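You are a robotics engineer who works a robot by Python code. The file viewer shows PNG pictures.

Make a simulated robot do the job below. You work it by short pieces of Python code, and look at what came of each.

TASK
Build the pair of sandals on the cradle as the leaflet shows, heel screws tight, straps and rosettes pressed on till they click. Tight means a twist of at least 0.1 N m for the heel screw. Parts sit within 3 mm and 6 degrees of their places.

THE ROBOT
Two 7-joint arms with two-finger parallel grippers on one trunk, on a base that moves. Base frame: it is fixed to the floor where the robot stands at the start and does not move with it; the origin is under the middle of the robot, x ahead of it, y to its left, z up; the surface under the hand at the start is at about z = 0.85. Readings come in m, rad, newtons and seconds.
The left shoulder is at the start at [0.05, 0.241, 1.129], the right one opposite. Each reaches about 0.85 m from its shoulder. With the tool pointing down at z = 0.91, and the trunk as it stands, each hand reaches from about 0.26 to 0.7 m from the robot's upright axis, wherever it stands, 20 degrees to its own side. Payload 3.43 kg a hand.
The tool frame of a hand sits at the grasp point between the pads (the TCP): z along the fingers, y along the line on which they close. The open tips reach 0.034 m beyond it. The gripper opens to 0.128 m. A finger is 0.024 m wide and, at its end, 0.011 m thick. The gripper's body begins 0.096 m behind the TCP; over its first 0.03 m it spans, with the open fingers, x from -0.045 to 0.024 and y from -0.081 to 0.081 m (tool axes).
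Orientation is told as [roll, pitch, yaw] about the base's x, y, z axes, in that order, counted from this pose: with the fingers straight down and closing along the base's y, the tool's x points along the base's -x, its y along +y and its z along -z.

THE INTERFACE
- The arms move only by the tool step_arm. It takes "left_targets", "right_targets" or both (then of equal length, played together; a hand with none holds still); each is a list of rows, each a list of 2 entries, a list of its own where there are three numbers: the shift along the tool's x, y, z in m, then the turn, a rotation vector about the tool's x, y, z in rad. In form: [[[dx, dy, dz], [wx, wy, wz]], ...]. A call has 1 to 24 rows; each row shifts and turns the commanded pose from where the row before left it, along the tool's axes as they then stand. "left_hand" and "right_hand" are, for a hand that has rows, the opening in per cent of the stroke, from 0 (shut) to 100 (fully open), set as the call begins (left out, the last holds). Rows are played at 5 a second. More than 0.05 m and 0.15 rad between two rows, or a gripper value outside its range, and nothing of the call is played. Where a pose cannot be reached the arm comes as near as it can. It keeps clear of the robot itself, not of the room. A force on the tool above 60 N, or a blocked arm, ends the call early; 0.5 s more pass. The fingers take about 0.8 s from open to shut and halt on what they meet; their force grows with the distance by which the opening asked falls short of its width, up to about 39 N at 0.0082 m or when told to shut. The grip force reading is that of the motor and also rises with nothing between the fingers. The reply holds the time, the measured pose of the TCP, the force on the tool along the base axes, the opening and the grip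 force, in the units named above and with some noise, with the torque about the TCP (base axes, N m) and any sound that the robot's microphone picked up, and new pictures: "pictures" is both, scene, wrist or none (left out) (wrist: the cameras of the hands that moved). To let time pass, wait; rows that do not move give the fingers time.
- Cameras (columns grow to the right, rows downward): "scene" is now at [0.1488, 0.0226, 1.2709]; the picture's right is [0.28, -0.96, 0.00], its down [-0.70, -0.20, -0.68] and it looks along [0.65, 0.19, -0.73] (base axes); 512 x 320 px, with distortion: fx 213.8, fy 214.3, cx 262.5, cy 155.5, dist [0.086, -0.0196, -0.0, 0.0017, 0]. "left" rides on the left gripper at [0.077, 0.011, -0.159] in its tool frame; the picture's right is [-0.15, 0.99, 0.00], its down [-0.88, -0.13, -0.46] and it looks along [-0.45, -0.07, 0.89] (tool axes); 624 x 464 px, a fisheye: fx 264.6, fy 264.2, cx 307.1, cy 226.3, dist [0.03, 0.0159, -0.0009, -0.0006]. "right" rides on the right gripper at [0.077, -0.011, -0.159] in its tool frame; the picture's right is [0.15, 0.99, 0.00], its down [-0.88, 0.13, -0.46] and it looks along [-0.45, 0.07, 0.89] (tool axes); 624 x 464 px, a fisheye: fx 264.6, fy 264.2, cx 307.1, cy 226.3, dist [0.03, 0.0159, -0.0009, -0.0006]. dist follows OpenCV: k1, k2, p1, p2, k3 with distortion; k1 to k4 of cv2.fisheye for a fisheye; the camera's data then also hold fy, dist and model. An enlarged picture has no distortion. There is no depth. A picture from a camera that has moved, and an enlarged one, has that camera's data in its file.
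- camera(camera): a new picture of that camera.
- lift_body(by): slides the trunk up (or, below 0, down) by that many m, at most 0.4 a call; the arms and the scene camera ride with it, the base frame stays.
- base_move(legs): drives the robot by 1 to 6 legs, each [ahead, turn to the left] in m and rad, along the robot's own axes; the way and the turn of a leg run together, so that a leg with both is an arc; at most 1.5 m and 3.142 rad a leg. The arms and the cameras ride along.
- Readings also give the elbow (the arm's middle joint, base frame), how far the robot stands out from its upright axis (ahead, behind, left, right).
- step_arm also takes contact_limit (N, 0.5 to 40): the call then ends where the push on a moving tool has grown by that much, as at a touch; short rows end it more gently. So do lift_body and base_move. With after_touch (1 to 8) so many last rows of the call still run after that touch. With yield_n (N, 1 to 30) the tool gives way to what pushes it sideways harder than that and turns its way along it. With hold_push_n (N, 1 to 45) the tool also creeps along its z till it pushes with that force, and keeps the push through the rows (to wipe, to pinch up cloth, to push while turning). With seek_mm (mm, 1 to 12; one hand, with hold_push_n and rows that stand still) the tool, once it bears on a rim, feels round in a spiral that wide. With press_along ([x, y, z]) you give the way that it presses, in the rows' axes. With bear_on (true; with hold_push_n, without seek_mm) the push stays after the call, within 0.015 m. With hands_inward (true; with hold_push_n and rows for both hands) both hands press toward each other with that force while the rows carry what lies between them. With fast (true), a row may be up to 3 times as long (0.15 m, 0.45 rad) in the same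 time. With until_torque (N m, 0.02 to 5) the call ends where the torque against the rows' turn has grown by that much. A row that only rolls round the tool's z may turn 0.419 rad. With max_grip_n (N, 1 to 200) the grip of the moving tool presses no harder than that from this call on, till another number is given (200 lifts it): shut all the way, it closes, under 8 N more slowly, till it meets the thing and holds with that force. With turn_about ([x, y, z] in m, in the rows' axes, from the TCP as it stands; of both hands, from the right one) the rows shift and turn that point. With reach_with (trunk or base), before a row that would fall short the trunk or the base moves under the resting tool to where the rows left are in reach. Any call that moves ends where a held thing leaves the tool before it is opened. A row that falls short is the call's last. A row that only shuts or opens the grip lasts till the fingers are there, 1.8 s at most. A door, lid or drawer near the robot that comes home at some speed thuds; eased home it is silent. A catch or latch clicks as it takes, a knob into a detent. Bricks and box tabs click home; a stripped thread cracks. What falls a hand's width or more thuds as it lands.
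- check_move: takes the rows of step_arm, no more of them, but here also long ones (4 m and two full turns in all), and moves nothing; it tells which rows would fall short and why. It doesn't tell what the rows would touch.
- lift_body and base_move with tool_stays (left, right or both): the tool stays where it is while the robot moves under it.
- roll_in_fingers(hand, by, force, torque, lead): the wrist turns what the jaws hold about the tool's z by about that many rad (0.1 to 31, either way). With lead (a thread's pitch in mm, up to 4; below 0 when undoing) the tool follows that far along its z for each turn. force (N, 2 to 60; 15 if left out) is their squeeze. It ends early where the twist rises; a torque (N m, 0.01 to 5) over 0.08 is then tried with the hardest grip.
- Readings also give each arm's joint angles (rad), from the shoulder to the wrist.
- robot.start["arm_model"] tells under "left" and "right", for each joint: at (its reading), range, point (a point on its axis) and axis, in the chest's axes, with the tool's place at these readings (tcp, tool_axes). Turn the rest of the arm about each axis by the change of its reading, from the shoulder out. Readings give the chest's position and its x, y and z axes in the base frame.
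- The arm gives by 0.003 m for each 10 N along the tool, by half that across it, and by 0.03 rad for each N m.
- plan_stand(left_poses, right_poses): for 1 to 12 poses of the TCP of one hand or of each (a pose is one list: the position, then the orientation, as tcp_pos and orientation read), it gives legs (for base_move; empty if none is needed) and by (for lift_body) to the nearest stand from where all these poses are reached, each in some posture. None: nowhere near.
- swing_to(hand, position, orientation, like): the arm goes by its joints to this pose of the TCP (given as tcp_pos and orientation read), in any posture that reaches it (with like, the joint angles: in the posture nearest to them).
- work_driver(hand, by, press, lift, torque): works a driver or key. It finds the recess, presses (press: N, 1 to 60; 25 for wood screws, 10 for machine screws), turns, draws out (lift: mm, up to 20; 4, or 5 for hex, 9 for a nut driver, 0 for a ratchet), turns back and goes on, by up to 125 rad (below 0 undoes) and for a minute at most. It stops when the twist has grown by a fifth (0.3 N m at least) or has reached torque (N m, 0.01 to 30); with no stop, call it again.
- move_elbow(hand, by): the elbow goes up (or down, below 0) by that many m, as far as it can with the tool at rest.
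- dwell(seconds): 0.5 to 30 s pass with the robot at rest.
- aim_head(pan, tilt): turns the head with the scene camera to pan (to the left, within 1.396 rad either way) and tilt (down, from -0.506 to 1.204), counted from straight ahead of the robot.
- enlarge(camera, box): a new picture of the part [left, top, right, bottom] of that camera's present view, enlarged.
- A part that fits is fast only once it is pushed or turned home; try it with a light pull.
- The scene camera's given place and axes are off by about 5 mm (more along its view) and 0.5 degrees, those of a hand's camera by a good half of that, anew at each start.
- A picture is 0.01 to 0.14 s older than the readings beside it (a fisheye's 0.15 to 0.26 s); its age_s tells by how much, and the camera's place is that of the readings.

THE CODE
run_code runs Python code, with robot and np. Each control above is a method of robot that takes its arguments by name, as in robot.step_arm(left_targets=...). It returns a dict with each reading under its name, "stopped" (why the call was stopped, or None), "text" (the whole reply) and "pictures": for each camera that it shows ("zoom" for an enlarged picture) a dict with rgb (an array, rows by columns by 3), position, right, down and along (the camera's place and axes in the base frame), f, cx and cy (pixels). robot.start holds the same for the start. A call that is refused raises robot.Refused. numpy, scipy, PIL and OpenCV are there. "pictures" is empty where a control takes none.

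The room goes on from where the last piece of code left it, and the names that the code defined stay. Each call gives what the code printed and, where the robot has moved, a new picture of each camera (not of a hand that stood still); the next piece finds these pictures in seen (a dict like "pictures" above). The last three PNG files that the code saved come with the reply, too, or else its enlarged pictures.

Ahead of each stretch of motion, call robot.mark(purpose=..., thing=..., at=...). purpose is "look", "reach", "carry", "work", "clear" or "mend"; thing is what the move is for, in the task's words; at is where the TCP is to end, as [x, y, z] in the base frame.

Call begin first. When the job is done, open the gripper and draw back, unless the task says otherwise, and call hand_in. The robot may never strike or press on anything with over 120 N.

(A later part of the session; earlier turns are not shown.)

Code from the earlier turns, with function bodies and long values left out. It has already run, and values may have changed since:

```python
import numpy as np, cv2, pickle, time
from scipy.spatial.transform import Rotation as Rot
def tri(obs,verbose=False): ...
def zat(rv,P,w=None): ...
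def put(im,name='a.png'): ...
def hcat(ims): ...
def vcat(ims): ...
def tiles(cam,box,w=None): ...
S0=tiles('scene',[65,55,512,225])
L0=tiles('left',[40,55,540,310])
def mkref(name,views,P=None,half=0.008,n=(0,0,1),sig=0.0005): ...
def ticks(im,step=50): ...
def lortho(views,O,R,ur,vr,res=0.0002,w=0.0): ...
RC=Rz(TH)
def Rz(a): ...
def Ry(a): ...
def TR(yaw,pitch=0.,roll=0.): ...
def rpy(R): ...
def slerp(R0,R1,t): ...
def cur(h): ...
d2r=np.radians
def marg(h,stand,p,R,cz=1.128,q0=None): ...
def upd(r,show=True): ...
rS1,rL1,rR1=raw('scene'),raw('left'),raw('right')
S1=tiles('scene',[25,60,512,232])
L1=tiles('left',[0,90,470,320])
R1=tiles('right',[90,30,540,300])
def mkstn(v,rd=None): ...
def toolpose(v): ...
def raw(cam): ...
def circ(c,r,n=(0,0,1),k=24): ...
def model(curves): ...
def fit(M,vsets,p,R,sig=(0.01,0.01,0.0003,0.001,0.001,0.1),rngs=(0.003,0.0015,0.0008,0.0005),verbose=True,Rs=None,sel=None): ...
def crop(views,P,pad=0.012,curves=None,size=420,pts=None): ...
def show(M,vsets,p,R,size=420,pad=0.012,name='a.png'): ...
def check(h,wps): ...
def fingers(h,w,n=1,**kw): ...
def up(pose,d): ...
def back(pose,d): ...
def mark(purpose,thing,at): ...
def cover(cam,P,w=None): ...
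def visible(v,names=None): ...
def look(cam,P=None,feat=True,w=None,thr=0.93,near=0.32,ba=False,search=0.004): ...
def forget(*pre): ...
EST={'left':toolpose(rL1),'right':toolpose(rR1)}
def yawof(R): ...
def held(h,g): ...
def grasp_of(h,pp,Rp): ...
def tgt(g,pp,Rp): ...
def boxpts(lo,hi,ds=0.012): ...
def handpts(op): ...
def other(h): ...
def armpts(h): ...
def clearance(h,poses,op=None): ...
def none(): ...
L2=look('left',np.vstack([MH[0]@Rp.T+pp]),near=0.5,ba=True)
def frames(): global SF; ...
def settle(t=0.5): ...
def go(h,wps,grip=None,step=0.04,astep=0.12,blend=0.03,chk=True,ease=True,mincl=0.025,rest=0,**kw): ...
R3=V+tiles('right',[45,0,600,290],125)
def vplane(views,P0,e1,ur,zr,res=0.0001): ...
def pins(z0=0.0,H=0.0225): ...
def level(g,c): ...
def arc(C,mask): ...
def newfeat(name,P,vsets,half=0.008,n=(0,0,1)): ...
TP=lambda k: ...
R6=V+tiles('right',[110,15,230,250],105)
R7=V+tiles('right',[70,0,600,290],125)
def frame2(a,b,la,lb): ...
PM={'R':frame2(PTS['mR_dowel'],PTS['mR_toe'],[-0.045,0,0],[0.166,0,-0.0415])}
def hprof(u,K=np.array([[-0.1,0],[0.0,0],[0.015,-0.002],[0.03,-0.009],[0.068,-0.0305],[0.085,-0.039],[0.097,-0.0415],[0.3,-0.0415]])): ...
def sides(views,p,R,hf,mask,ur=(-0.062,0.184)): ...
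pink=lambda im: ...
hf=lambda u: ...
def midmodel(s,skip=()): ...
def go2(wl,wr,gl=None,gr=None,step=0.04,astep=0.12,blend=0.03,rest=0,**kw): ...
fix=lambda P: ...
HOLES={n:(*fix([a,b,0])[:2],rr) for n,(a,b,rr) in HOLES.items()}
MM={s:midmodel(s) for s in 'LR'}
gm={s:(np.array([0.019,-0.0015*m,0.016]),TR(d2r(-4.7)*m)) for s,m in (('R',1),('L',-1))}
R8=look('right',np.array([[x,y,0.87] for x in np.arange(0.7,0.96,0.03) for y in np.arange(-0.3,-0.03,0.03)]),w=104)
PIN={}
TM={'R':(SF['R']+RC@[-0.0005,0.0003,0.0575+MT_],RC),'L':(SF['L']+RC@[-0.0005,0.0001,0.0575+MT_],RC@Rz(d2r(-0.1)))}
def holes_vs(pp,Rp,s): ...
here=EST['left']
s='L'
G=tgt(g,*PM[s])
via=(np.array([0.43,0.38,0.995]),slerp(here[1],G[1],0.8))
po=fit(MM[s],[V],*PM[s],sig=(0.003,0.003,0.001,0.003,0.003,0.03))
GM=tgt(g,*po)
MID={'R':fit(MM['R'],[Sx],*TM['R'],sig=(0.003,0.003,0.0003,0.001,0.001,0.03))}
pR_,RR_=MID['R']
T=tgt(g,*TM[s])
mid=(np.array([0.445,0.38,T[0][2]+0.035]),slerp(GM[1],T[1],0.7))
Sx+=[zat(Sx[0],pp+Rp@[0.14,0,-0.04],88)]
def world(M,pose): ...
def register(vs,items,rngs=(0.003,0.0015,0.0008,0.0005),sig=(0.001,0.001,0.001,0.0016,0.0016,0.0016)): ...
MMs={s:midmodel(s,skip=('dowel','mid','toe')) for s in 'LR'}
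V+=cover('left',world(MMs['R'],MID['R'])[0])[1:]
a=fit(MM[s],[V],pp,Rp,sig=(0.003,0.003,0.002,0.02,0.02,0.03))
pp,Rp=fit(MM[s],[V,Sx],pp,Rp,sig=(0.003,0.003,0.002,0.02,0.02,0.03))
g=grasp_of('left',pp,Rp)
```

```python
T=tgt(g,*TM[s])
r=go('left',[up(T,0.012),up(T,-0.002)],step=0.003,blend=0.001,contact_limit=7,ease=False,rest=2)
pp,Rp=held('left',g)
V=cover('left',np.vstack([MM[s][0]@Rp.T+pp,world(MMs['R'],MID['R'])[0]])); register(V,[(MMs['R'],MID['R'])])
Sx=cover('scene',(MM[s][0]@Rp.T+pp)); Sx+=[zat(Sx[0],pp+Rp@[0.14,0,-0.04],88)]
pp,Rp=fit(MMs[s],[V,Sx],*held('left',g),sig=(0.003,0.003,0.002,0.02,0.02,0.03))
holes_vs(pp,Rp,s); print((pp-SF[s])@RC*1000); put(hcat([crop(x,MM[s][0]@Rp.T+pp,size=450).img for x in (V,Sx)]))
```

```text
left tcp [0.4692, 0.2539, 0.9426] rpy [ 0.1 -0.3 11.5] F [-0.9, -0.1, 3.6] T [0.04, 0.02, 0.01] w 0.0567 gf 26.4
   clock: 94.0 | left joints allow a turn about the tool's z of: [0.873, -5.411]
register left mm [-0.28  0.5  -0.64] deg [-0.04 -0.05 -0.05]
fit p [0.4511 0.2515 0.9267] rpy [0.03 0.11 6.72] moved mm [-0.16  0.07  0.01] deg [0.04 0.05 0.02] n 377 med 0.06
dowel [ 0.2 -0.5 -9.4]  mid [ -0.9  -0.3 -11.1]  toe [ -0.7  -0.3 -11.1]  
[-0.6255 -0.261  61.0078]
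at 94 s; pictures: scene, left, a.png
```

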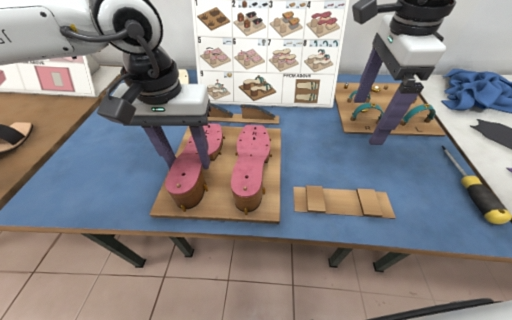

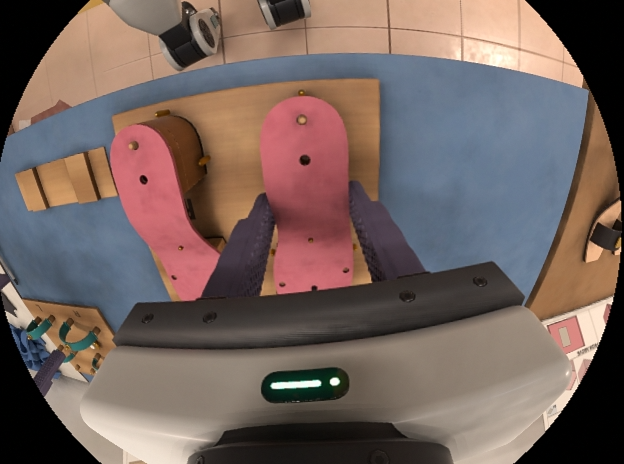

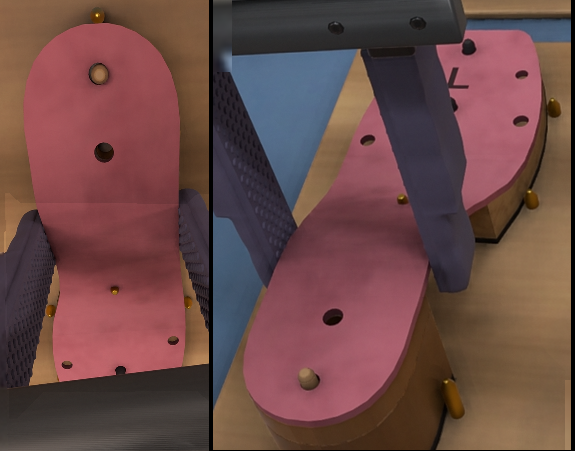

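```python
MID['L']=(pp,Rp)
B1=np.array([[0.69,0.34,0.90],[0.705,0.225,0.86]])
cs=[crop(vs,B1,0.015,size=620) for vs in (R7,S1,L1,R1)]
put(vcat([hcat([ticks(cs[0].img),ticks(cs[2].img)]),hcat([ticks(cs[1].img),ticks(cs[3].img)])])); print([c.img.shape for c in cs])
```

```text
[(620, 443, 3), (250, 620, 3), (345, 620, 3), (387, 620, 3)]
at 94 s; pictures: a.png
```

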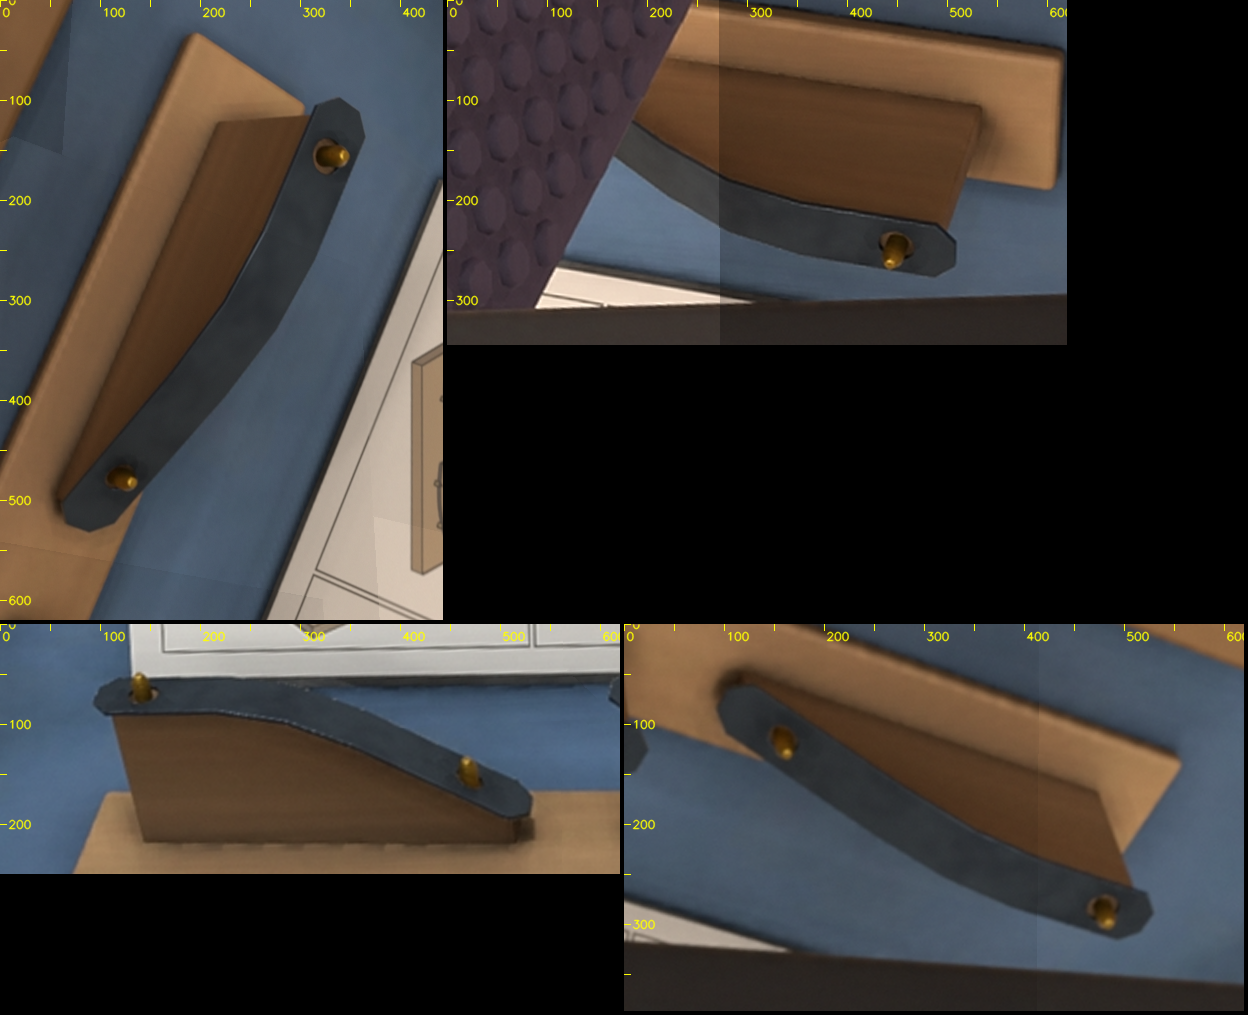

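```python
a,b,c,d=cs  # R7,S1,L1,R1
print('big hole',tri([(a,(327,156)),(c,(448,246)),(b,(143,70)),(d,(479,284))]))
print('big pin tip',tri([(a,(343,157)),(c,(445,265)),(b,(140,51)),(d,(484,300))]))
print('small hole',tri([(a,(121,478)),(b,(471,155)),(d,(158,116))]))
print('heel end',tri([(a,(340,97)),(c,(508,239)),(b,(94,78)),(d,(524,281))]),tri([(a,(361,111)),(c,(508,262)),(b,(100,62)),(d,(516,306))]))
print('toe end',tri([(a,(67,522)),(b,(531,181)),(d,(102,64))]),tri([(a,(89,532)),(d,(94,85))]))
print('wall foot',tri([(a,(218,123)),(c,(533,106)),(b,(144,218)),(d,(475,168))]))
sc=[crop(vs,[[0.915,-0.10,0.875],[0.92,-0.16,0.86]],0.015,size=500) for vs in (R8,S1,S0,R1)]
put(vcat([hcat([ticks(x.img) for x in sc[:2]]),hcat([ticks(x.img) for x in sc[2:]])])); print([c.img.shape for c in sc])
rs=raw('scene'); put(hcat([ticks(cv2.resize(rs.img,None,fx=1.0,fy=1.0)),ticks(R8[0].img)]),'b.png')
```

```text
big hole (array([0.6906, 0.3193, 0.899 ]), array([0.23, 0.14, 0.1 , 0.27]))
big pin tip (array([0.6913, 0.3196, 0.9037]), array([0.18, 0.33, 0.35, 0.44]))
small hole (array([0.7002, 0.2437, 0.8722]), array([0.23, 0.13, 0.2 ]))
heel end (array([0.6867, 0.3306, 0.8976]), array([1.17, 0.41, 0.76, 1.56])) (array([0.6923, 0.3315, 0.8985]), array([0.81, 0.67, 0.49, 0.57]))
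toe end (array([0.6979, 0.2292, 0.8662]), array([0.94, 0.91, 0.83])) (array([0.7038, 0.2304, 0.8651]), array([0.26, 0.26]))
wall foot (array([0.6861, 0.3266, 0.856 ]), array([0.42, 0.06, 0.16, 0.33]))
[(500, 437, 3), (317, 500, 3), (341, 500, 3), (418, 500, 3)]
at 94 s; pictures: a.png, b.png
```

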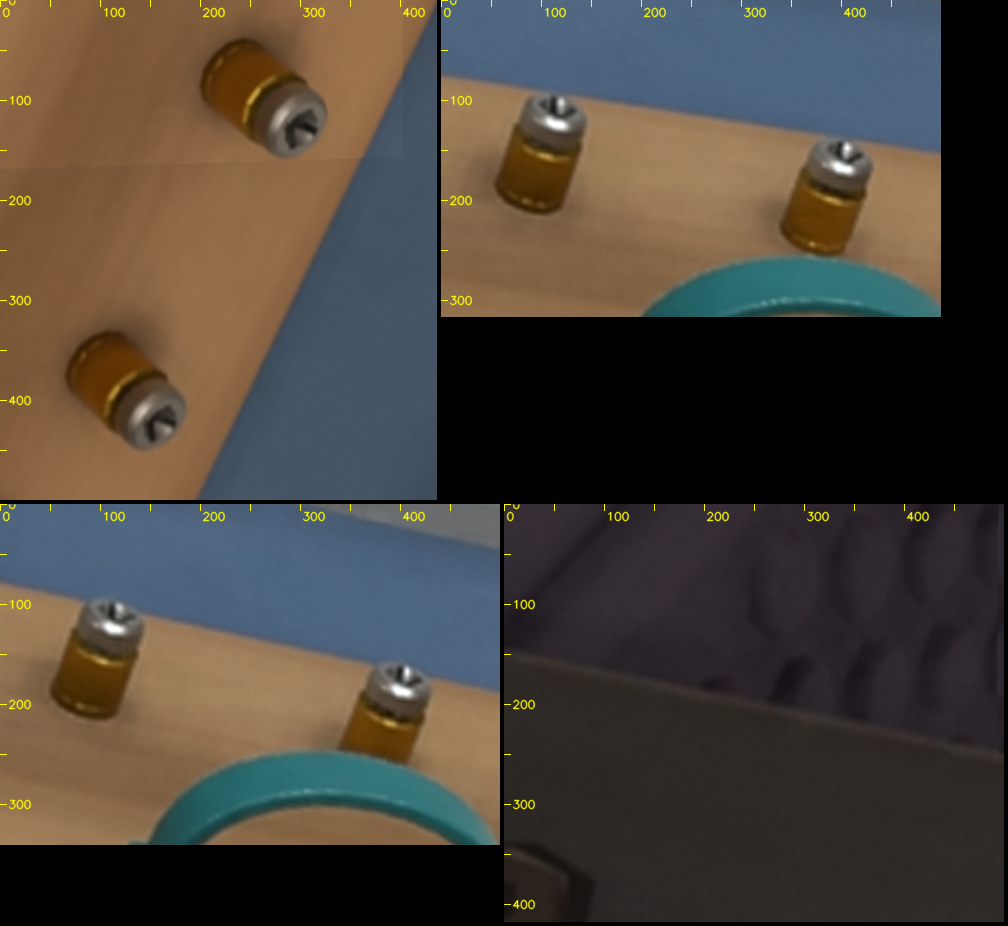

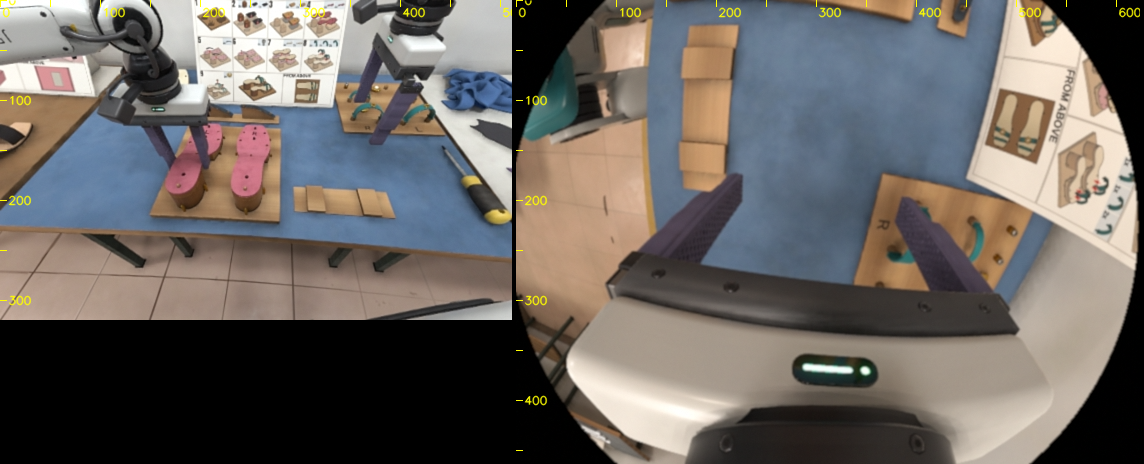

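```python
a,b,c,_=sc
SCW={'A':tri([(a,(301,128)),(b,(115,104)),(c,(114,610-504))]),'B':tri([(a,(160,425)),(b,(402,151)),(c,(402,672-504))])}
print(SCW); print('mm/px',[1000*np.linalg.norm(x.pose()[0]-SCW['A'][0])/x.f for x in sc])
# leaflet: lower right corner, lower left corner, and the right edge
r8=R8[0]; r7=R7[0]
LR_=tri([(r8,(451,178)),(rS1,(333,106)),(rL1,(131,283))][:2]); print('lower right',LR_)
n1=np.cross(*r8.ray([(451,178),(615,262)])[1]); n2=np.cross(*rS1.ray([(333,106),(347,0)])[1]); e=np.cross(n1,n2); e/=np.linalg.norm(e)*np.sign(e[2]); print('edge dir',e,np.degrees(np.arccos(e[2])))
print('lower left',tri([(r7,(513,53)),(rS1,(198,101))]))
print('top right corner',L2[0].onplane((88,368),LR_[0],np.cross(e,RC[:,1])),L2[0].onplane((26,371),LR_[0],np.cross(e,RC[:,1])))
DB=np.array([[0.47,-0.35,0.868],[0.68,-0.325,0.855]])
dc=[crop(vs,DB,0.025,size=700) for vs in (R6,R1,S1,L0)]
put(hcat([ticks(x.img) for x in dc])); print([c.img.shape for c in dc])
```

```text
{'A': (array([ 0.9102, -0.104 ,  0.8762]), array([1.05, 0.6 , 0.48])), 'B': (array([ 0.9151, -0.1534,  0.8768]), array([1.16, 0.61, 0.58]))}
mm/px [np.float64(0.14223844341763087), np.float64(0.16155511748246457), np.float64(0.1615235464193217), np.float64(0.1475316957955973)]
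lower right (array([ 0.7969, -0.0606,  0.8632]), array([0.18, 0.18]))
edge dir [0.5216 0.0789 0.8495] 31.83970118333822
lower left (array([0.738 , 0.3485, 0.8713]), array([2.6, 2.6]))
top right corner [0.8904 0.1365 1.0503] [ 0.9468 -0.0448  1.106 ]
[(700, 260, 3), (700, 155, 3), (700, 465, 3), (700, 524, 3)]
at 94 s; pictures: a.png
```

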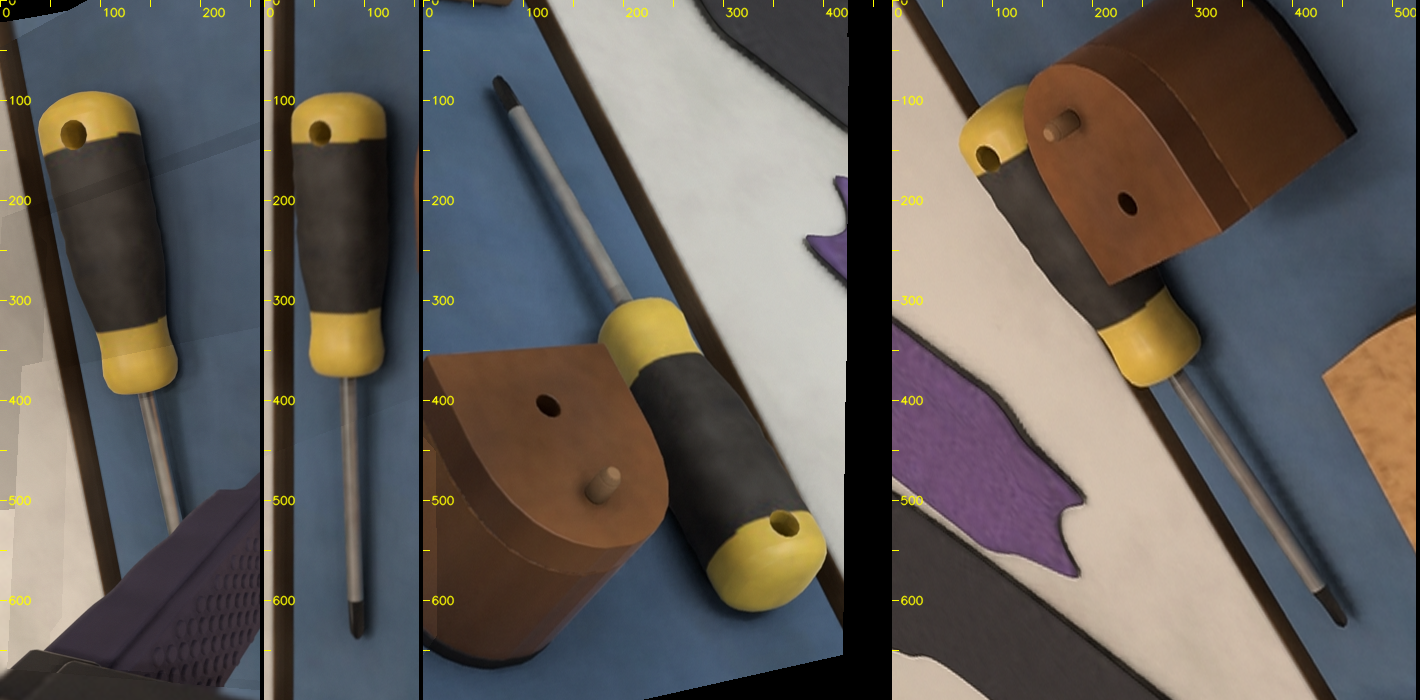

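```python
Rs=Rz(d2r(-82.8)); ps1=np.array([0.6906,0.3193,0.899])-Rs@[-0.0176,0,0]
ims=[lortho(vs,ps1,Rs,(-0.04,0.085),(-0.02,0.02),0.00015,w=lambda U,V:hf(U)).drawn(0.005) for vs in (R7,S1,R1,L0)]
put(hcat(ims))
def leafclear(P):
    """least distance of points to the leaflet (a wedge under the sheet)"""
    e=np.array([0.5216,0.0789,0.8495]); w=RC[:,1]; n=np.cross(e,w); n/=np.linalg.norm(n); n*=-np.sign(n[0]); D=P-np.array([0.7969,-0.0606,0.8632])
    a=D@e; b=D@w; c=D@n
    return np.sqrt(np.maximum(c,0)**2+np.maximum(np.maximum(-b,b-0.425),0)**2+np.maximum(np.maximum(a-0.31,-0.015-a),0)**2).min()
standB=(0.14,0.041,0.379)
for yw in (20,30,40,50):
  for tl in (15,20,25,30):
    R=TR(d2r(yw),d2r(-tl)); out=[]
    for k in 'AB':
        P=SCW[k][0]+[0,0,-0.003]-R[:,2]*0.0315; q,err,m,c,_=marg('right',standB,P,R)
        out+=[k,'err %.3f marg %.2f q7 %.2f leaf %.3f'%(err,m,q[6],leafclear(handpts(0.03)@R.T+P))]
    print(yw,tl,*out)
```

```text
20 15 A err 0.000 marg 0.02 q7 -2.98 leaf 0.000 B err 0.026 marg 0.00 q7 -3.00 leaf 0.023
20 20 A err 0.000 marg 0.11 q7 -2.89 leaf 0.000 B err 0.002 marg 0.00 q7 -3.00 leaf 0.026
20 25 A err 0.000 marg 0.19 q7 -2.81 leaf 0.008 B err 0.000 marg 0.07 q7 -2.94 leaf 0.031
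20 30 A err 0.000 marg 0.27 q7 -2.73 leaf 0.017 B err 0.000 marg 0.14 q7 -2.87 leaf 0.038
30 15 A err 0.060 marg 0.00 q7 -3.00 leaf 0.000 B err 0.094 marg 0.00 q7 -3.00 leaf 0.026
30 20 A err 0.039 marg 0.00 q7 -3.00 leaf 0.007 B err 0.075 marg 0.00 q7 -3.00 leaf 0.034
30 25 A err 0.022 marg 0.00 q7 -3.00 leaf 0.017 B err 0.061 marg 0.00 q7 -3.00 leaf 0.043
30 30 A err 0.007 marg 0.00 q7 -3.00 leaf 0.023 B err 0.049 marg 0.00 q7 -3.00 leaf 0.051
40 15 A err 0.129 marg 0.00 q7 -3.00 leaf 0.005 B err 0.165 marg 0.00 q7 -3.00 leaf 0.035
40 20 A err 0.113 marg 0.00 q7 -3.00 leaf 0.016 B err 0.150 marg 0.00 q7 -3.00 leaf 0.046
40 25 A err 0.103 marg 0.00 q7 -3.00 leaf 0.025 B err 0.142 marg 0.00 q7 -3.00 leaf 0.056
40 30 A err 0.097 marg 0.00 q7 -3.00 leaf 0.027 B err 0.138 marg 0.00 q7 -3.00 leaf 0.065
50 15 A err 0.201 marg 0.00 q7 -3.00 leaf 0.014 B err 0.239 marg 0.00 q7 -3.00 leaf 0.048
50 20 A err 0.189 marg 0.00 q7 -3.00 leaf 0.025 B err 0.227 marg 0.00 q7 -3.00 leaf 0.059
50 25 A err 0.184 marg 0.00 q7 -3.00 leaf 0.029 B err 0.223 marg 0.00 q7 -3.00 leaf 0.069
50 30 A err 0.184 marg 0.00 q7 -3.00 leaf 0.029 B err 0.224 marg 0.00 q7 -3.00 leaf 0.078
at 94 s; pictures: a.png
```

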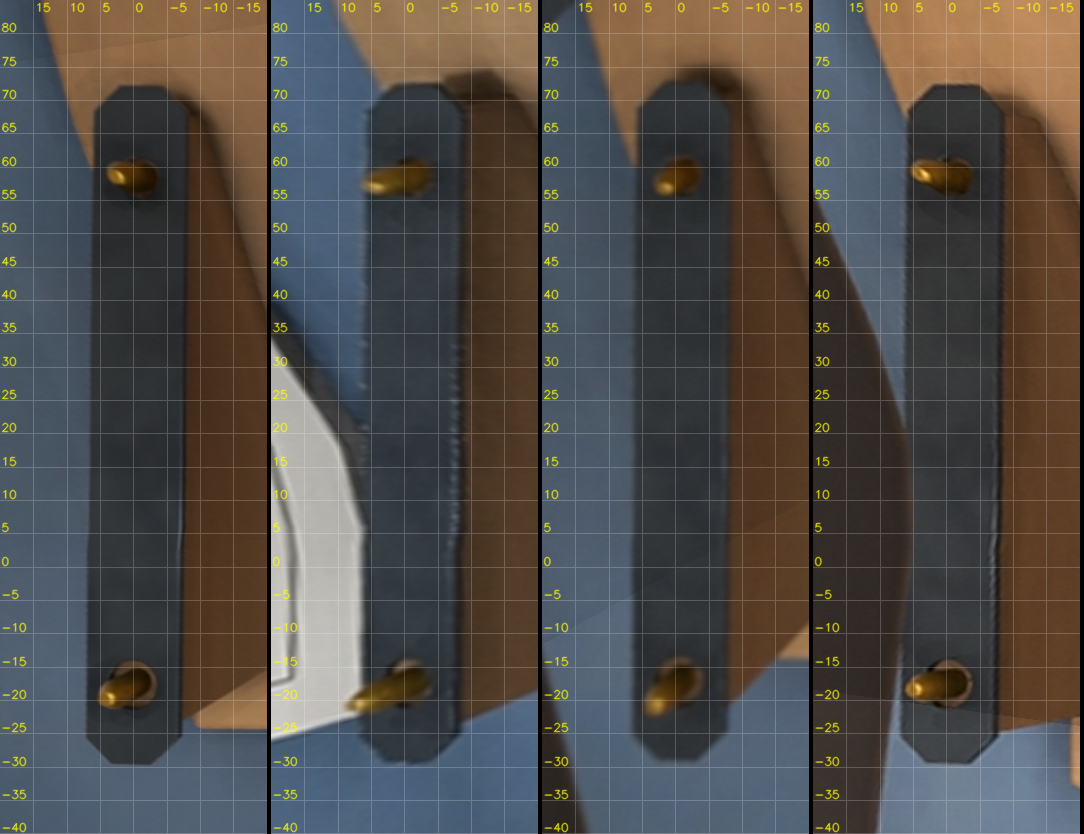

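```python
us=np.arange(-0.0255,0.0686,0.002)
SHO=np.vstack([np.c_[us,us*0+0.007],[[0.0685,0.007],[0.0722,0.0032],[0.0722,-0.0032],[0.0685,-0.007]],np.c_[us,us*0-0.007][::-1],[[-0.0295,-0.003],[-0.0295,0.003]]]); SHO=np.c_[SHO,hf(SHO[:,0])]
def onprof(C): C=C.copy(); C[:,2]=hf(C[:,0]); return C
MS=model([(SHO,0.001,True),(onprof(circ([-0.0176,0,0],0.0035)),0.001,True),(onprof(circ([0.0585,0,0],0.0027)),0.001,True)])
MSo=model([(SHO,0.001,True)])
PS={1:fit(MSo,[R7,R1,L0,L1],ps1,Rs@Rz(d2r(-0.4)),sig=(0.002,0.002,0.001,0.002,0.002,0.02),rngs=(0.0015,0.0008,0.0005))}
PS[2]=fit(MSo,[R7,R1,R3,L1,S1],PS[1][0]+PS[1][1]@[0.1285,0,0],PS[1][1],sig=(0.004,0.002,0.001,0.002,0.002,0.02),rngs=(0.004,0.0025,0.0015,0.0008,0.0005))
im=show(MS,[R7,R1,S1],*PS[2],name=None,size=380)
here=EST['left']; LW=(np.array([0.385,0.455,1.02]),TR(d2r(15)))
mark('clear','left midsole',LW[0])
r=fingers('left',0.078,quiet=True)
r=go('left',[up(here,0.06),LW])
TL=d2r(18.6); gs=(np.array([0.016,0,-0.0027])+Ry(TL)@[0,0,0.034-0.004],TR(0,TL)); G=tgt(gs,*PS[1])
mark('reach','shank',G[0])
r=upd(robot.base_move(legs=[[0.07,0.0]])); print(r['stopped'],r['robot x, y, heading'],r['chest position'])
EST={h:cur(h) for h in ('left','right')}
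print(G[0],np.degrees(rpy(G[1]))); print(check('right',[up(G,0.07),up(G,0.03),G])); put(im)
```

```text
fit p [0.6926 0.3018 0.8989] rpy [  0.17  -0.02 -83.86] moved mm [-0.01 -0.16 -0.06] deg [ 0.17 -0.03 -0.66] n 474 med 0.11
fit p [0.7072 0.1785 0.8985] rpy [  0.03   0.09 -83.38] moved mm [-4.28  1.24 -0.46] deg [-0.14  0.12  0.48] n 840 med 0.12
left tcp [0.3832, 0.4539, 1.0183] rpy [ 0.2 -0.1 14.6] F [-0.1, 0.5, 0.4] T [-0.01, -0.01, -0.01] w 0.0774 gf 0.1
   clock: 96.8 | left joints allow a turn about the tool's z of: [0.524, -5.585]
None [0.1375, 0.0424, 0.376] [0.1393, 0.0405, 1.1271]
[0.6953 0.2764 0.9247] [  0.1825  18.5753 -83.7993]
every row is in reach
at 98 s; pictures: scene, right, left, a.png
```

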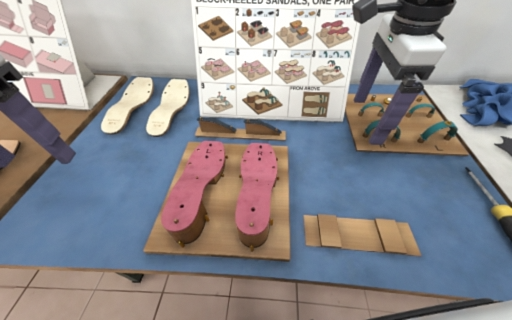

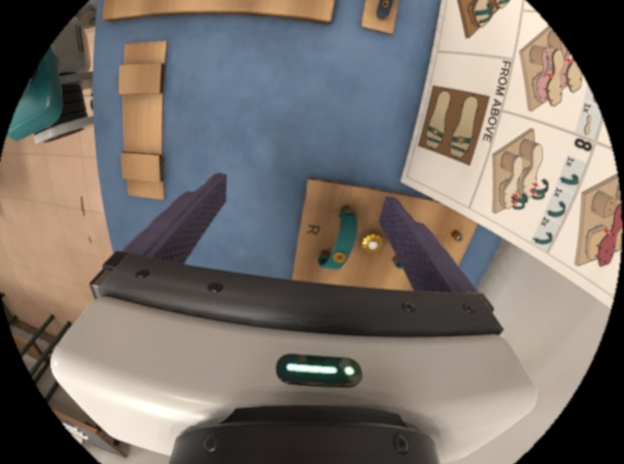

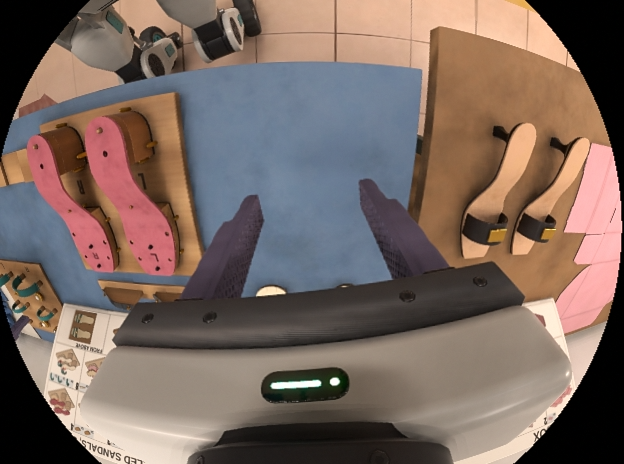

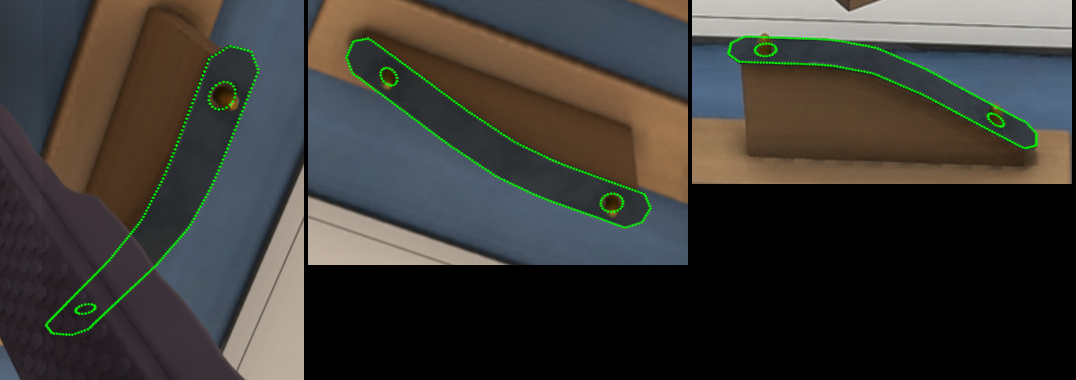

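```python
R9=look('right',np.array([[x,y,0.88] for x in np.arange(0.73,0.93,0.03) for y in np.arange(-0.22,-0.08,0.03)]),w=104)
r=go('right',[back(G,0.075),back(G,0.035)],grip=0.032,rest=2)
both=np.vstack([world(MMs[k],MID[k])[0] for k in 'LR'])
Sx=look('scene',np.vstack([both,world(MS,PS[1])[0]])); register(Sx,[(MMs['R'],MID['R'])],sig=(0.0005,)*3+(0.0007,)*3)
LO=cover('left',both,104); register(LO,[(MMs['R'],MID['R'])])
MID['L']=fit(MMs['L'],[Sx,LO],*MID['L'],sig=(0.002,0.002,0.0005,0.002,0.002,0.02)); print((MID['L'][0]-SF['L'])@RC*1000)
V=cover('right',np.vstack([world(MS,PS[1])[0],world(MMs['L'],MID['L'])[0]])); register(V,[(MMs['L'],MID['L'])])
po=fit(MSo,[V],*PS[1],sig=(0.002,0.002,0.001,0.003,0.003,0.02),rngs=(0.002,0.0015,0.0008,0.0005))
ims=[show(MS,[V],*po,name=None,size=400)]
for k in 'LR':
    P=MID[k][0]+MID[k][1]@[0.0585,0,float(hf(0.0585))]
    ims.append(vcat([crop(x,[P],0.008,pts=[P,P+[0,0,0.005]],size=195).img for x in (Sx,LO)]))
put(hcat(ims))
```

```text
locate right 1 deg [-0.02  0.01 -0.01] mm [-0.2 -0.4  0.1] res {} rms 0.03
tool [ 0.6867 -0.0757  0.9902] [ -0.07  -0.16 -82.7 ] vs plan mm [ 0.5 -0.4 -0.2] deg [ 0.02 -0.04 -0.08]
right tcp [0.6957, 0.265, 0.9579] rpy [  0.2  18.6 -84. ] F [0.3, -0.8, 0.7] T [-0.01, -0.01, 0.01] w 0.0419 gf 0.0
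   clock: 101.2 | right joints allow a turn about the tool's z of: [3.665, -2.443]
locate scene 6 deg [ 0.   -0.   -0.01] mm [0.  0.1 0.1] res {} rms 0.08
register scene mm [ 0.06 -0.11  0.15] deg [ 0.01 -0.01  0.01]
register left mm [ 1.03  1.11 -0.65] deg [ 0.02 -0.06 -0.01]
fit p [0.4511 0.2515 0.9269] rpy [0.12 0.09 6.69] moved mm [ 0.07 -0.04  0.24] deg [ 0.09 -0.03 -0.02] n 639 med 0.06
[-0.5504 -0.3015 61.2454]
register right mm [1.02 0.99 0.65] deg [ 0.16 -0.2   0.  ]
fit p [0.6932 0.3021 0.8987] rpy [  0.1   -0.12 -83.18] moved mm [-0.19  0.56 -0.22] deg [-0.07 -0.1   0.68] n 239 med 0.05
at 101 s; pictures: scene, right, a.png
```

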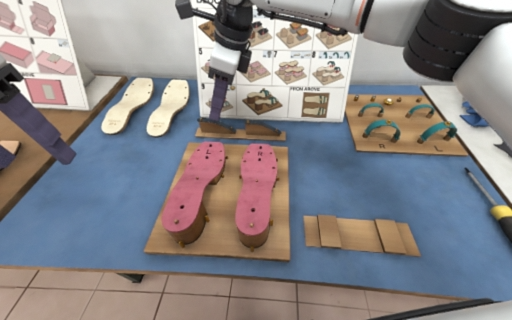

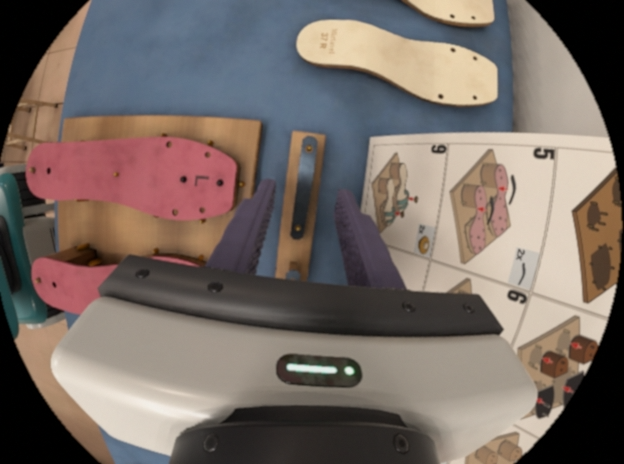

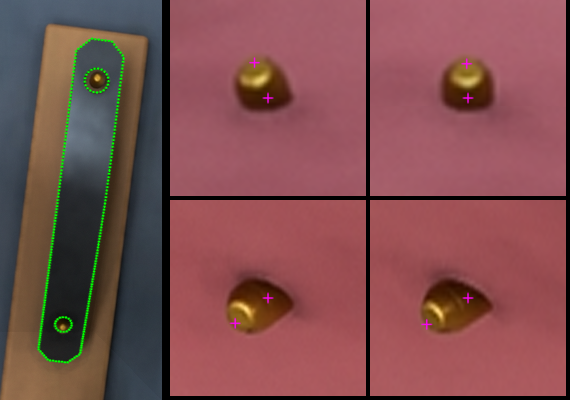

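```python
R10=V+tiles('right',[280,0,520,130],104)
PS[1]=po; G=tgt(gs,*po)
r=go('right',[G],step=0.015,grip=0.034)
r=fingers('right',0.0,max_grip_n=25)
V=cover('right',np.vstack([world(MS,PS[1])[0],world(MMs['L'],MID['L'])[0]])); register(V,[(MMs['L'],MID['L'])])
po=fit(MSo,[V],*PS[1],sig=(0.002,0.002,0.001,0.003,0.003,0.02),rngs=(0.0015,0.0008,0.0005))
g=grasp_of('right',*po); print(g[0],gs[0],np.degrees(rpy(g[1])))
Sx=cover('scene',world(MS,PS[1])[0]); put(hcat([show(MS,[V],*po,name=None,size=400),crop(Sx,world(MS,po)[0],size=600).img]))
```

```text
right tcp [0.6943, 0.276, 0.9246] rpy [  0.   18.6 -83. ] F [-0.3, -0.5, -0.2] T [0.03, 0.01, -0.01] w 0.0339 gf 0.0
   clock: 102.8 | right joints allow a turn about the tool's z of: [3.665, -2.443]
right tcp [0.6943, 0.2759, 0.9245] rpy [  0.   18.6 -83. ] F [-0.5, -0.2, -0.5] T [-0.01, -0.01, 0.0] w 0.0131 gf 26.5
   clock: 104.0 | right joints allow a turn about the tool's z of: [3.665, -2.443]
register right mm [1.12 0.29 0.43] deg [ 0.14 -0.22 -0.06]
fit p [0.6933 0.3023 0.8984] rpy [  0.09  -0.21 -82.69] moved mm [-0.18  0.17 -0.34] deg [-0.02 -0.09  0.49] n 120 med 0.08
[ 0.0263 -0.0002  0.0267] [0.0256 0.     0.0257] [ 0.1896 18.8541 -0.3562]
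at 104 s; pictures: scene, right, a.png
```

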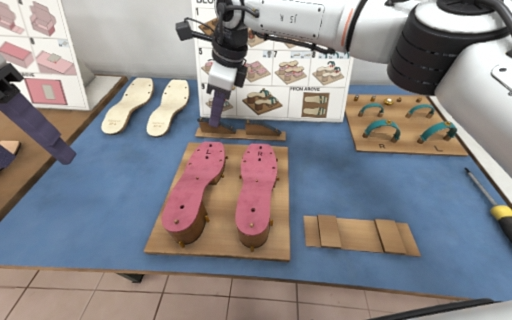

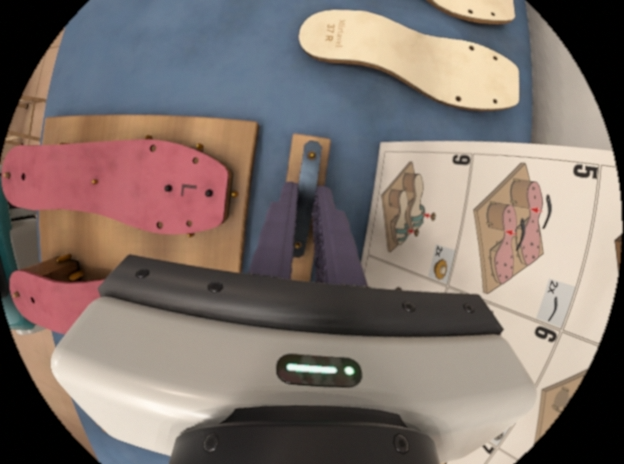

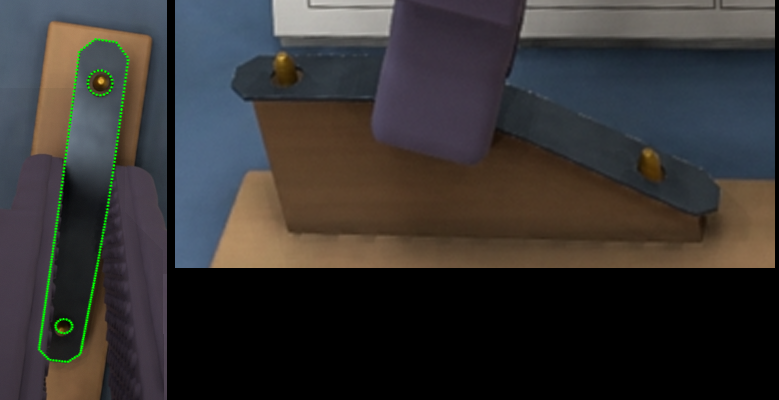

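```python
ST=0.0015
TS=lambda k:(MID[k][0]+[0,0,ST],Rz(yawof(MID[k][1])))
s='L'; T=tgt(g,*TS(s)); here=EST['right']
mark('carry','shank',T[0])
r=go('right',[up(here,0.014)],step=0.007,ease=False,quiet=True)
r=go('right',[(here[0]+[0,0,0.06],here[1]),up(T,0.03),up(T,0.013)],astep=0.14,blend=0.02,rest=2)
pp,Rp=held('right',g)
V=cover('right',np.vstack([MS[0]@Rp.T+pp,world(MMs['R'],MID['R'])[0],world(MMs['L'],MID['L'])[0]])); register(V,[(MMs['L'],MID['L']),(MMs['R'],MID['R'])])
LO=cover('left',np.vstack([MS[0]@Rp.T+pp,both]),104); register(LO,[(MMs['R'],MID['R']),(MMs['L'],MID['L'])]); Sx=cover('scene',MS[0]@Rp.T+pp)
pp,Rp=fit(MS,[V,LO,Sx],*held('right',g),sig=(0.002,0.002,0.002,0.02,0.02,0.02),rngs=(0.002,0.0015,0.0008,0.0005))
g=grasp_of('right',pp,Rp); print(g[0],np.degrees(rpy(g[1])))
def shank_vs(pp,Rp,k):
    for u in (-0.0176,0.0585): a=np.array([u,0,float(hf(u))]); print(u,np.round((pp+Rp@a-TS(k)[0]-TS(k)[1]@a)@RC*1000,1),end='  ')
    print()
shank_vs(pp,Rp,s); show(MS,[V,LO,Sx],pp,Rp,size=400)
```

```text
right tcp [0.4757, 0.2508, 0.9686] rpy [ 0.  19.1  6.3] F [0.1, 0.1, -0.3] T [-0.01, -0.04, 0.02] w 0.0131 gf 26.1
   clock: 108.4 | right joints allow a turn about the tool's z of: [5.061, -1.396]
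register right mm [0.95 0.99 0.13] deg [ 0.07 -0.02  0.08]
register left mm [ 1.    0.94 -0.88] deg [ 0.03 -0.07  0.03]
fit p [0.4509 0.2496 0.9425] rpy [-1.91  0.3   7.34] moved mm [ 0.18  0.27 -0.16] deg [-1.78  0.08  0.56] n 403 med 0.17
[ 0.0261 -0.0015  0.0269] [ 2.0661 18.7845 -0.3154]
-0.0176 [-0.5 -2.  14.2]  0.0585 [-0.6 -2.  13.8]
at 108 s; pictures: scene, right, a.png
```

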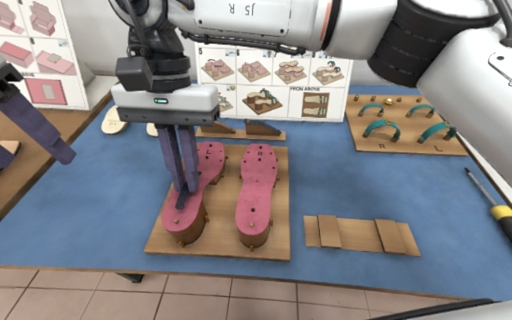

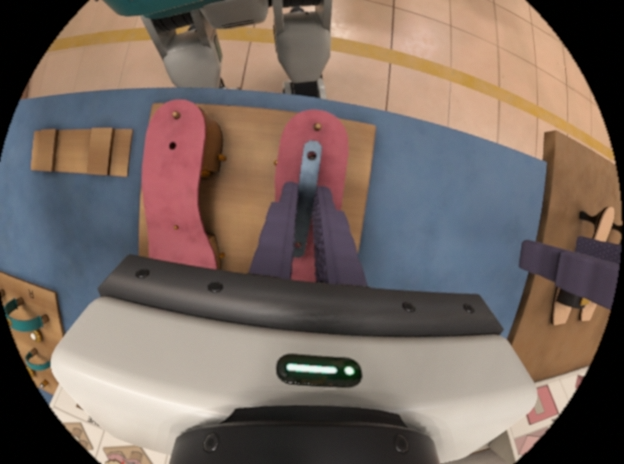

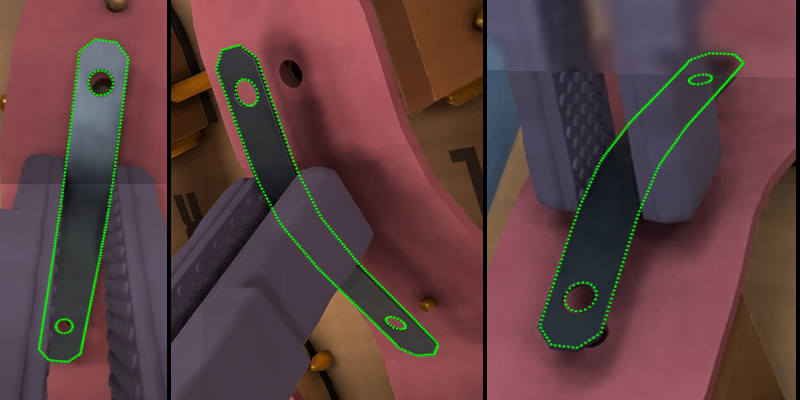

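```python
def shank_err(pp,Rp,k):
    return np.array([pp+Rp@a-TS(k)[0]-TS(k)[1]@a for a in (np.array([u,0,float(hf(u))]) for u in (-0.0176,0.0585))])
e=shank_err(pp,Rp,s).mean(0); here=EST['right']; T=(here[0]-e,here[1])
r=go('right',[up(T,0.009),up(T,0.0)],step=0.003,blend=0.001,contact_limit=4,ease=False,rest=2)
pp,Rp=held('right',g)
V=cover('right',np.vstack([MS[0]@Rp.T+pp,world(MMs['R'],MID['R'])[0],world(MMs['L'],MID['L'])[0]])); register(V,[(MMs['L'],MID['L']),(MMs['R'],MID['R'])])
LO=cover('left',np.vstack([MS[0]@Rp.T+pp,both]),104); register(LO,[(MMs['R'],MID['R']),(MMs['L'],MID['L'])]); Sx=cover('scene',MS[0]@Rp.T+pp)
pp,Rp=fit(MS,[V,LO,Sx],*held('right',g),sig=(0.002,0.002,0.002,0.02,0.02,0.02),rngs=(0.002,0.0015,0.0008,0.0005))
shank_vs(pp,Rp,s); put(hcat([crop(x,MS[0]@Rp.T+pp,size=500).img for x in (V,LO,Sx)]))
```

```text
right tcp [0.4768, 0.2557, 0.9578] rpy [-0.1 19.1  6.4] F [0.1, -0.4, 0.8] T [-0.01, 0.02, 0.02] w 0.0131 gf 26.2
   clock: 110.2 | right joints allow a turn about the tool's z of: [5.061, -1.396] | stopped in row 6 (right hand): the force on the tool changed by as much as was asked; the commanded pose now lies on the row's line, as far along as the tool got
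register right mm [-0.13  0.13 -0.25] deg [ 0.07 -0.05 -0.1 ]
register left mm [ 0.98  0.93 -0.61] deg [ 0.07 -0.06  0.  ]
fit p [0.4506 0.2523 0.9315] rpy [0.39 0.16 6.56] moved mm [-0.05 -0.43  0.85] deg [ 2.4  -0.1  -0.73] n 407 med 0.08
-0.0176 [-0.4  1.   3.1]  0.0585 [-0.5  1.   2.9]
at 110 s; pictures: scene, right, a.png
```

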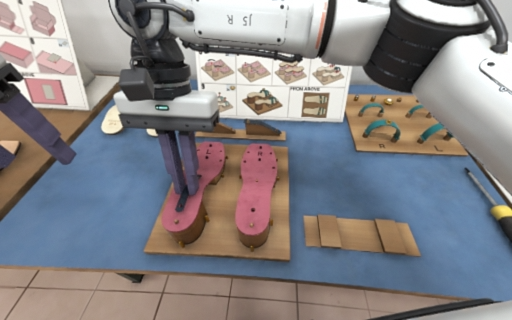

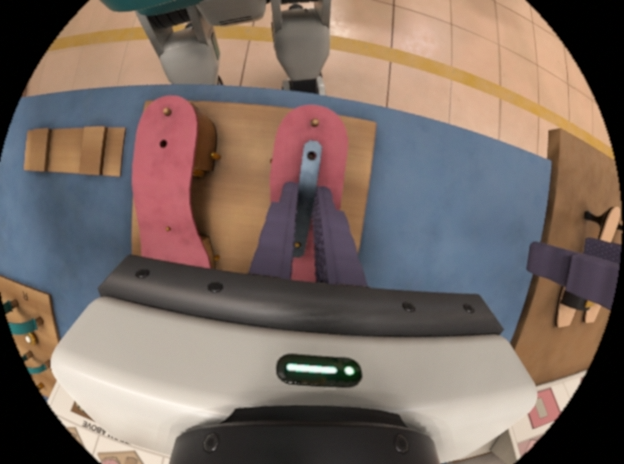

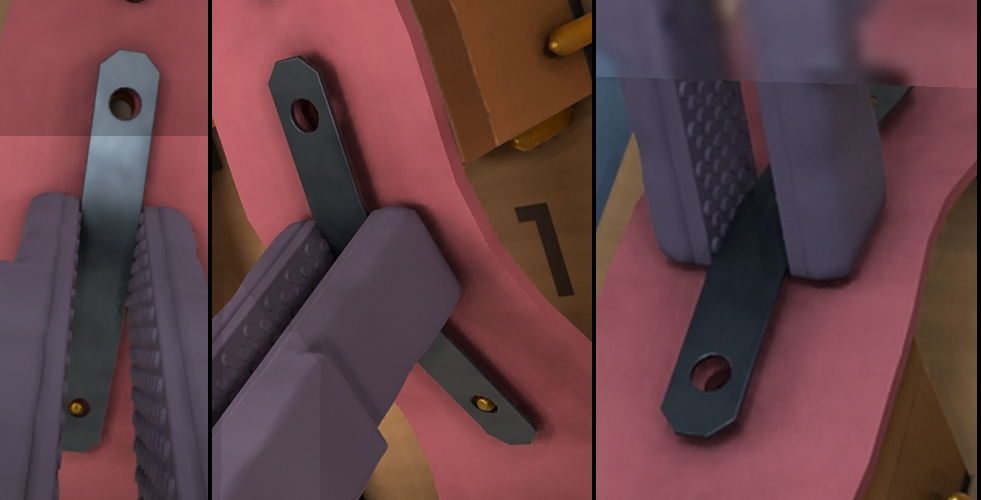

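```python
here=EST['right']
mark('clear','shank',back(here,0.04)[0])
r=fingers('right',0.028,n=2)
V=cover('right',np.vstack([MS[0]@Rp.T+pp,world(MMs['R'],MID['R'])[0],world(MMs['L'],MID['L'])[0]])); register(V,[(MMs['L'],MID['L']),(MMs['R'],MID['R'])])
LO=cover('left',np.vstack([MS[0]@Rp.T+pp,both]),104); register(LO,[(MMs['R'],MID['R']),(MMs['L'],MID['L'])]); Sx=cover('scene',MS[0]@Rp.T+pp)
pp,Rp=fit(MS,[V,LO,Sx],*TS(s),sig=(0.002,0.002,0.001,0.005,0.005,0.04),rngs=(0.002,0.0015,0.0008,0.0005))
shank_vs(pp,Rp,s); put(hcat([crop(x,MS[0]@Rp.T+pp,size=400).img for x in (V,LO,Sx)]))
```

```text
right tcp [0.4768, 0.2556, 0.9578] rpy [-0.2 19.1  6.4] F [0.2, -0.3, 0.9] T [0.0, -0.06, -0.03] w 0.0281 gf 0.1
   clock: 111.2 | right joints allow a turn about the tool's z of: [5.061, -1.396]
register right mm [-0.03 -0.19  0.13] deg [ 0.03 -0.03 -0.02]
register left mm [ 0.71  1.13 -0.3 ] deg [ 0.06 -0.06  0.04]
fit p [0.4506 0.2523 0.928 ] rpy [-0.12 -0.12  6.38] moved mm [-0.44  0.89 -0.43] deg [-0.12 -0.12 -0.31] n 551 med 0.08
-0.0176 [-0.4  1.  -0.5]  0.0585 [-0.4  0.5 -0.3]
at 111 s; pictures: scene, right, a.png
```

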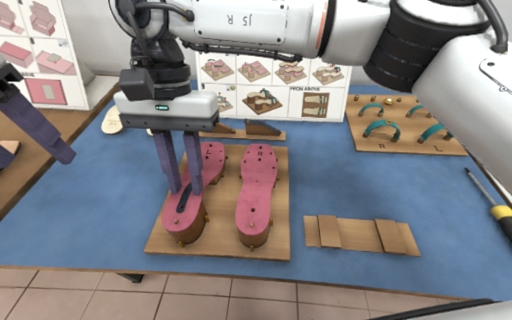

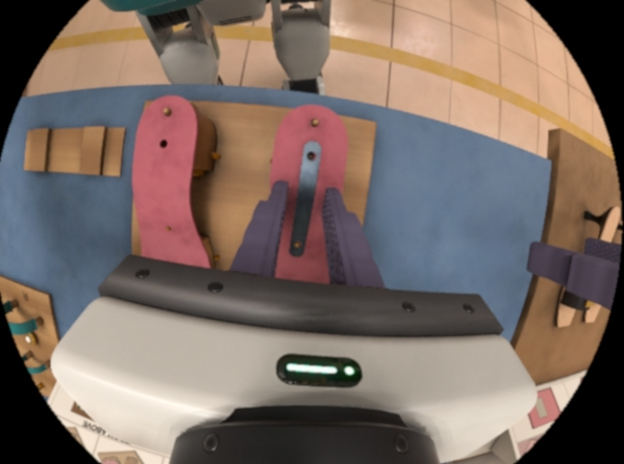

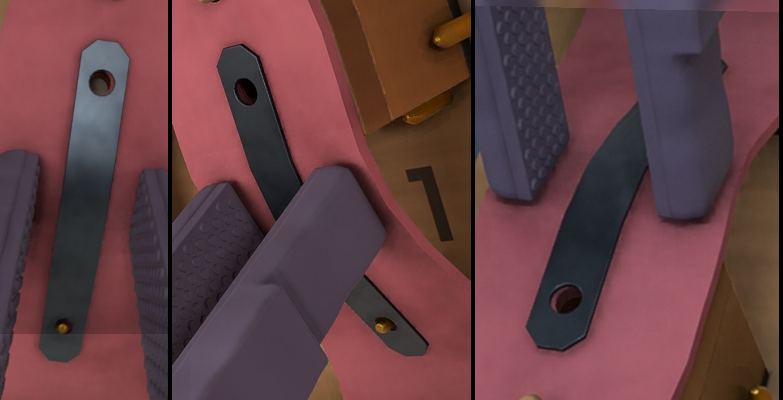

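```python
SH={'L':(pp,Rp)}; VLhole=V
here=EST['right']; G=tgt(gs,*PS[2])
mark('reach','second shank',G[0])
r=go('right',[up(here,0.04),back(G,0.065),back(G,0.035)],grip=0.032,astep=0.14,rest=2)
V=cover('right',np.vstack([world(MS,PS[2])[0],both])); register(V,[(MMs['L'],MID['L']),(MMs['R'],MID['R'])])
po=fit(MSo,[V],*PS[2],sig=(0.002,0.002,0.001,0.003,0.003,0.02),rngs=(0.002,0.0015,0.0008,0.0005))
show(MS,[V],*po,size=350)
```

```text
right tcp [0.7108, 0.1399, 0.9583] rpy [ -0.2  18.8 -83.5] F [-0.7, -0.3, -0.6] T [-0.01, -0.01, -0.03] w 0.032 gf 0.1
   clock: 114.5 | right joints allow a turn about the tool's z of: [3.84, -2.443]
register right mm [0.86 0.77 0.65] deg [ 0.09 -0.22  0.  ]
fit p [0.7078 0.1787 0.8992] rpy [  0.01  -0.07 -83.08] moved mm [-0.18  0.64  0.65] deg [-0.02 -0.16  0.3 ] n 239 med 0.05
at 115 s; pictures: scene, right, a.png
```

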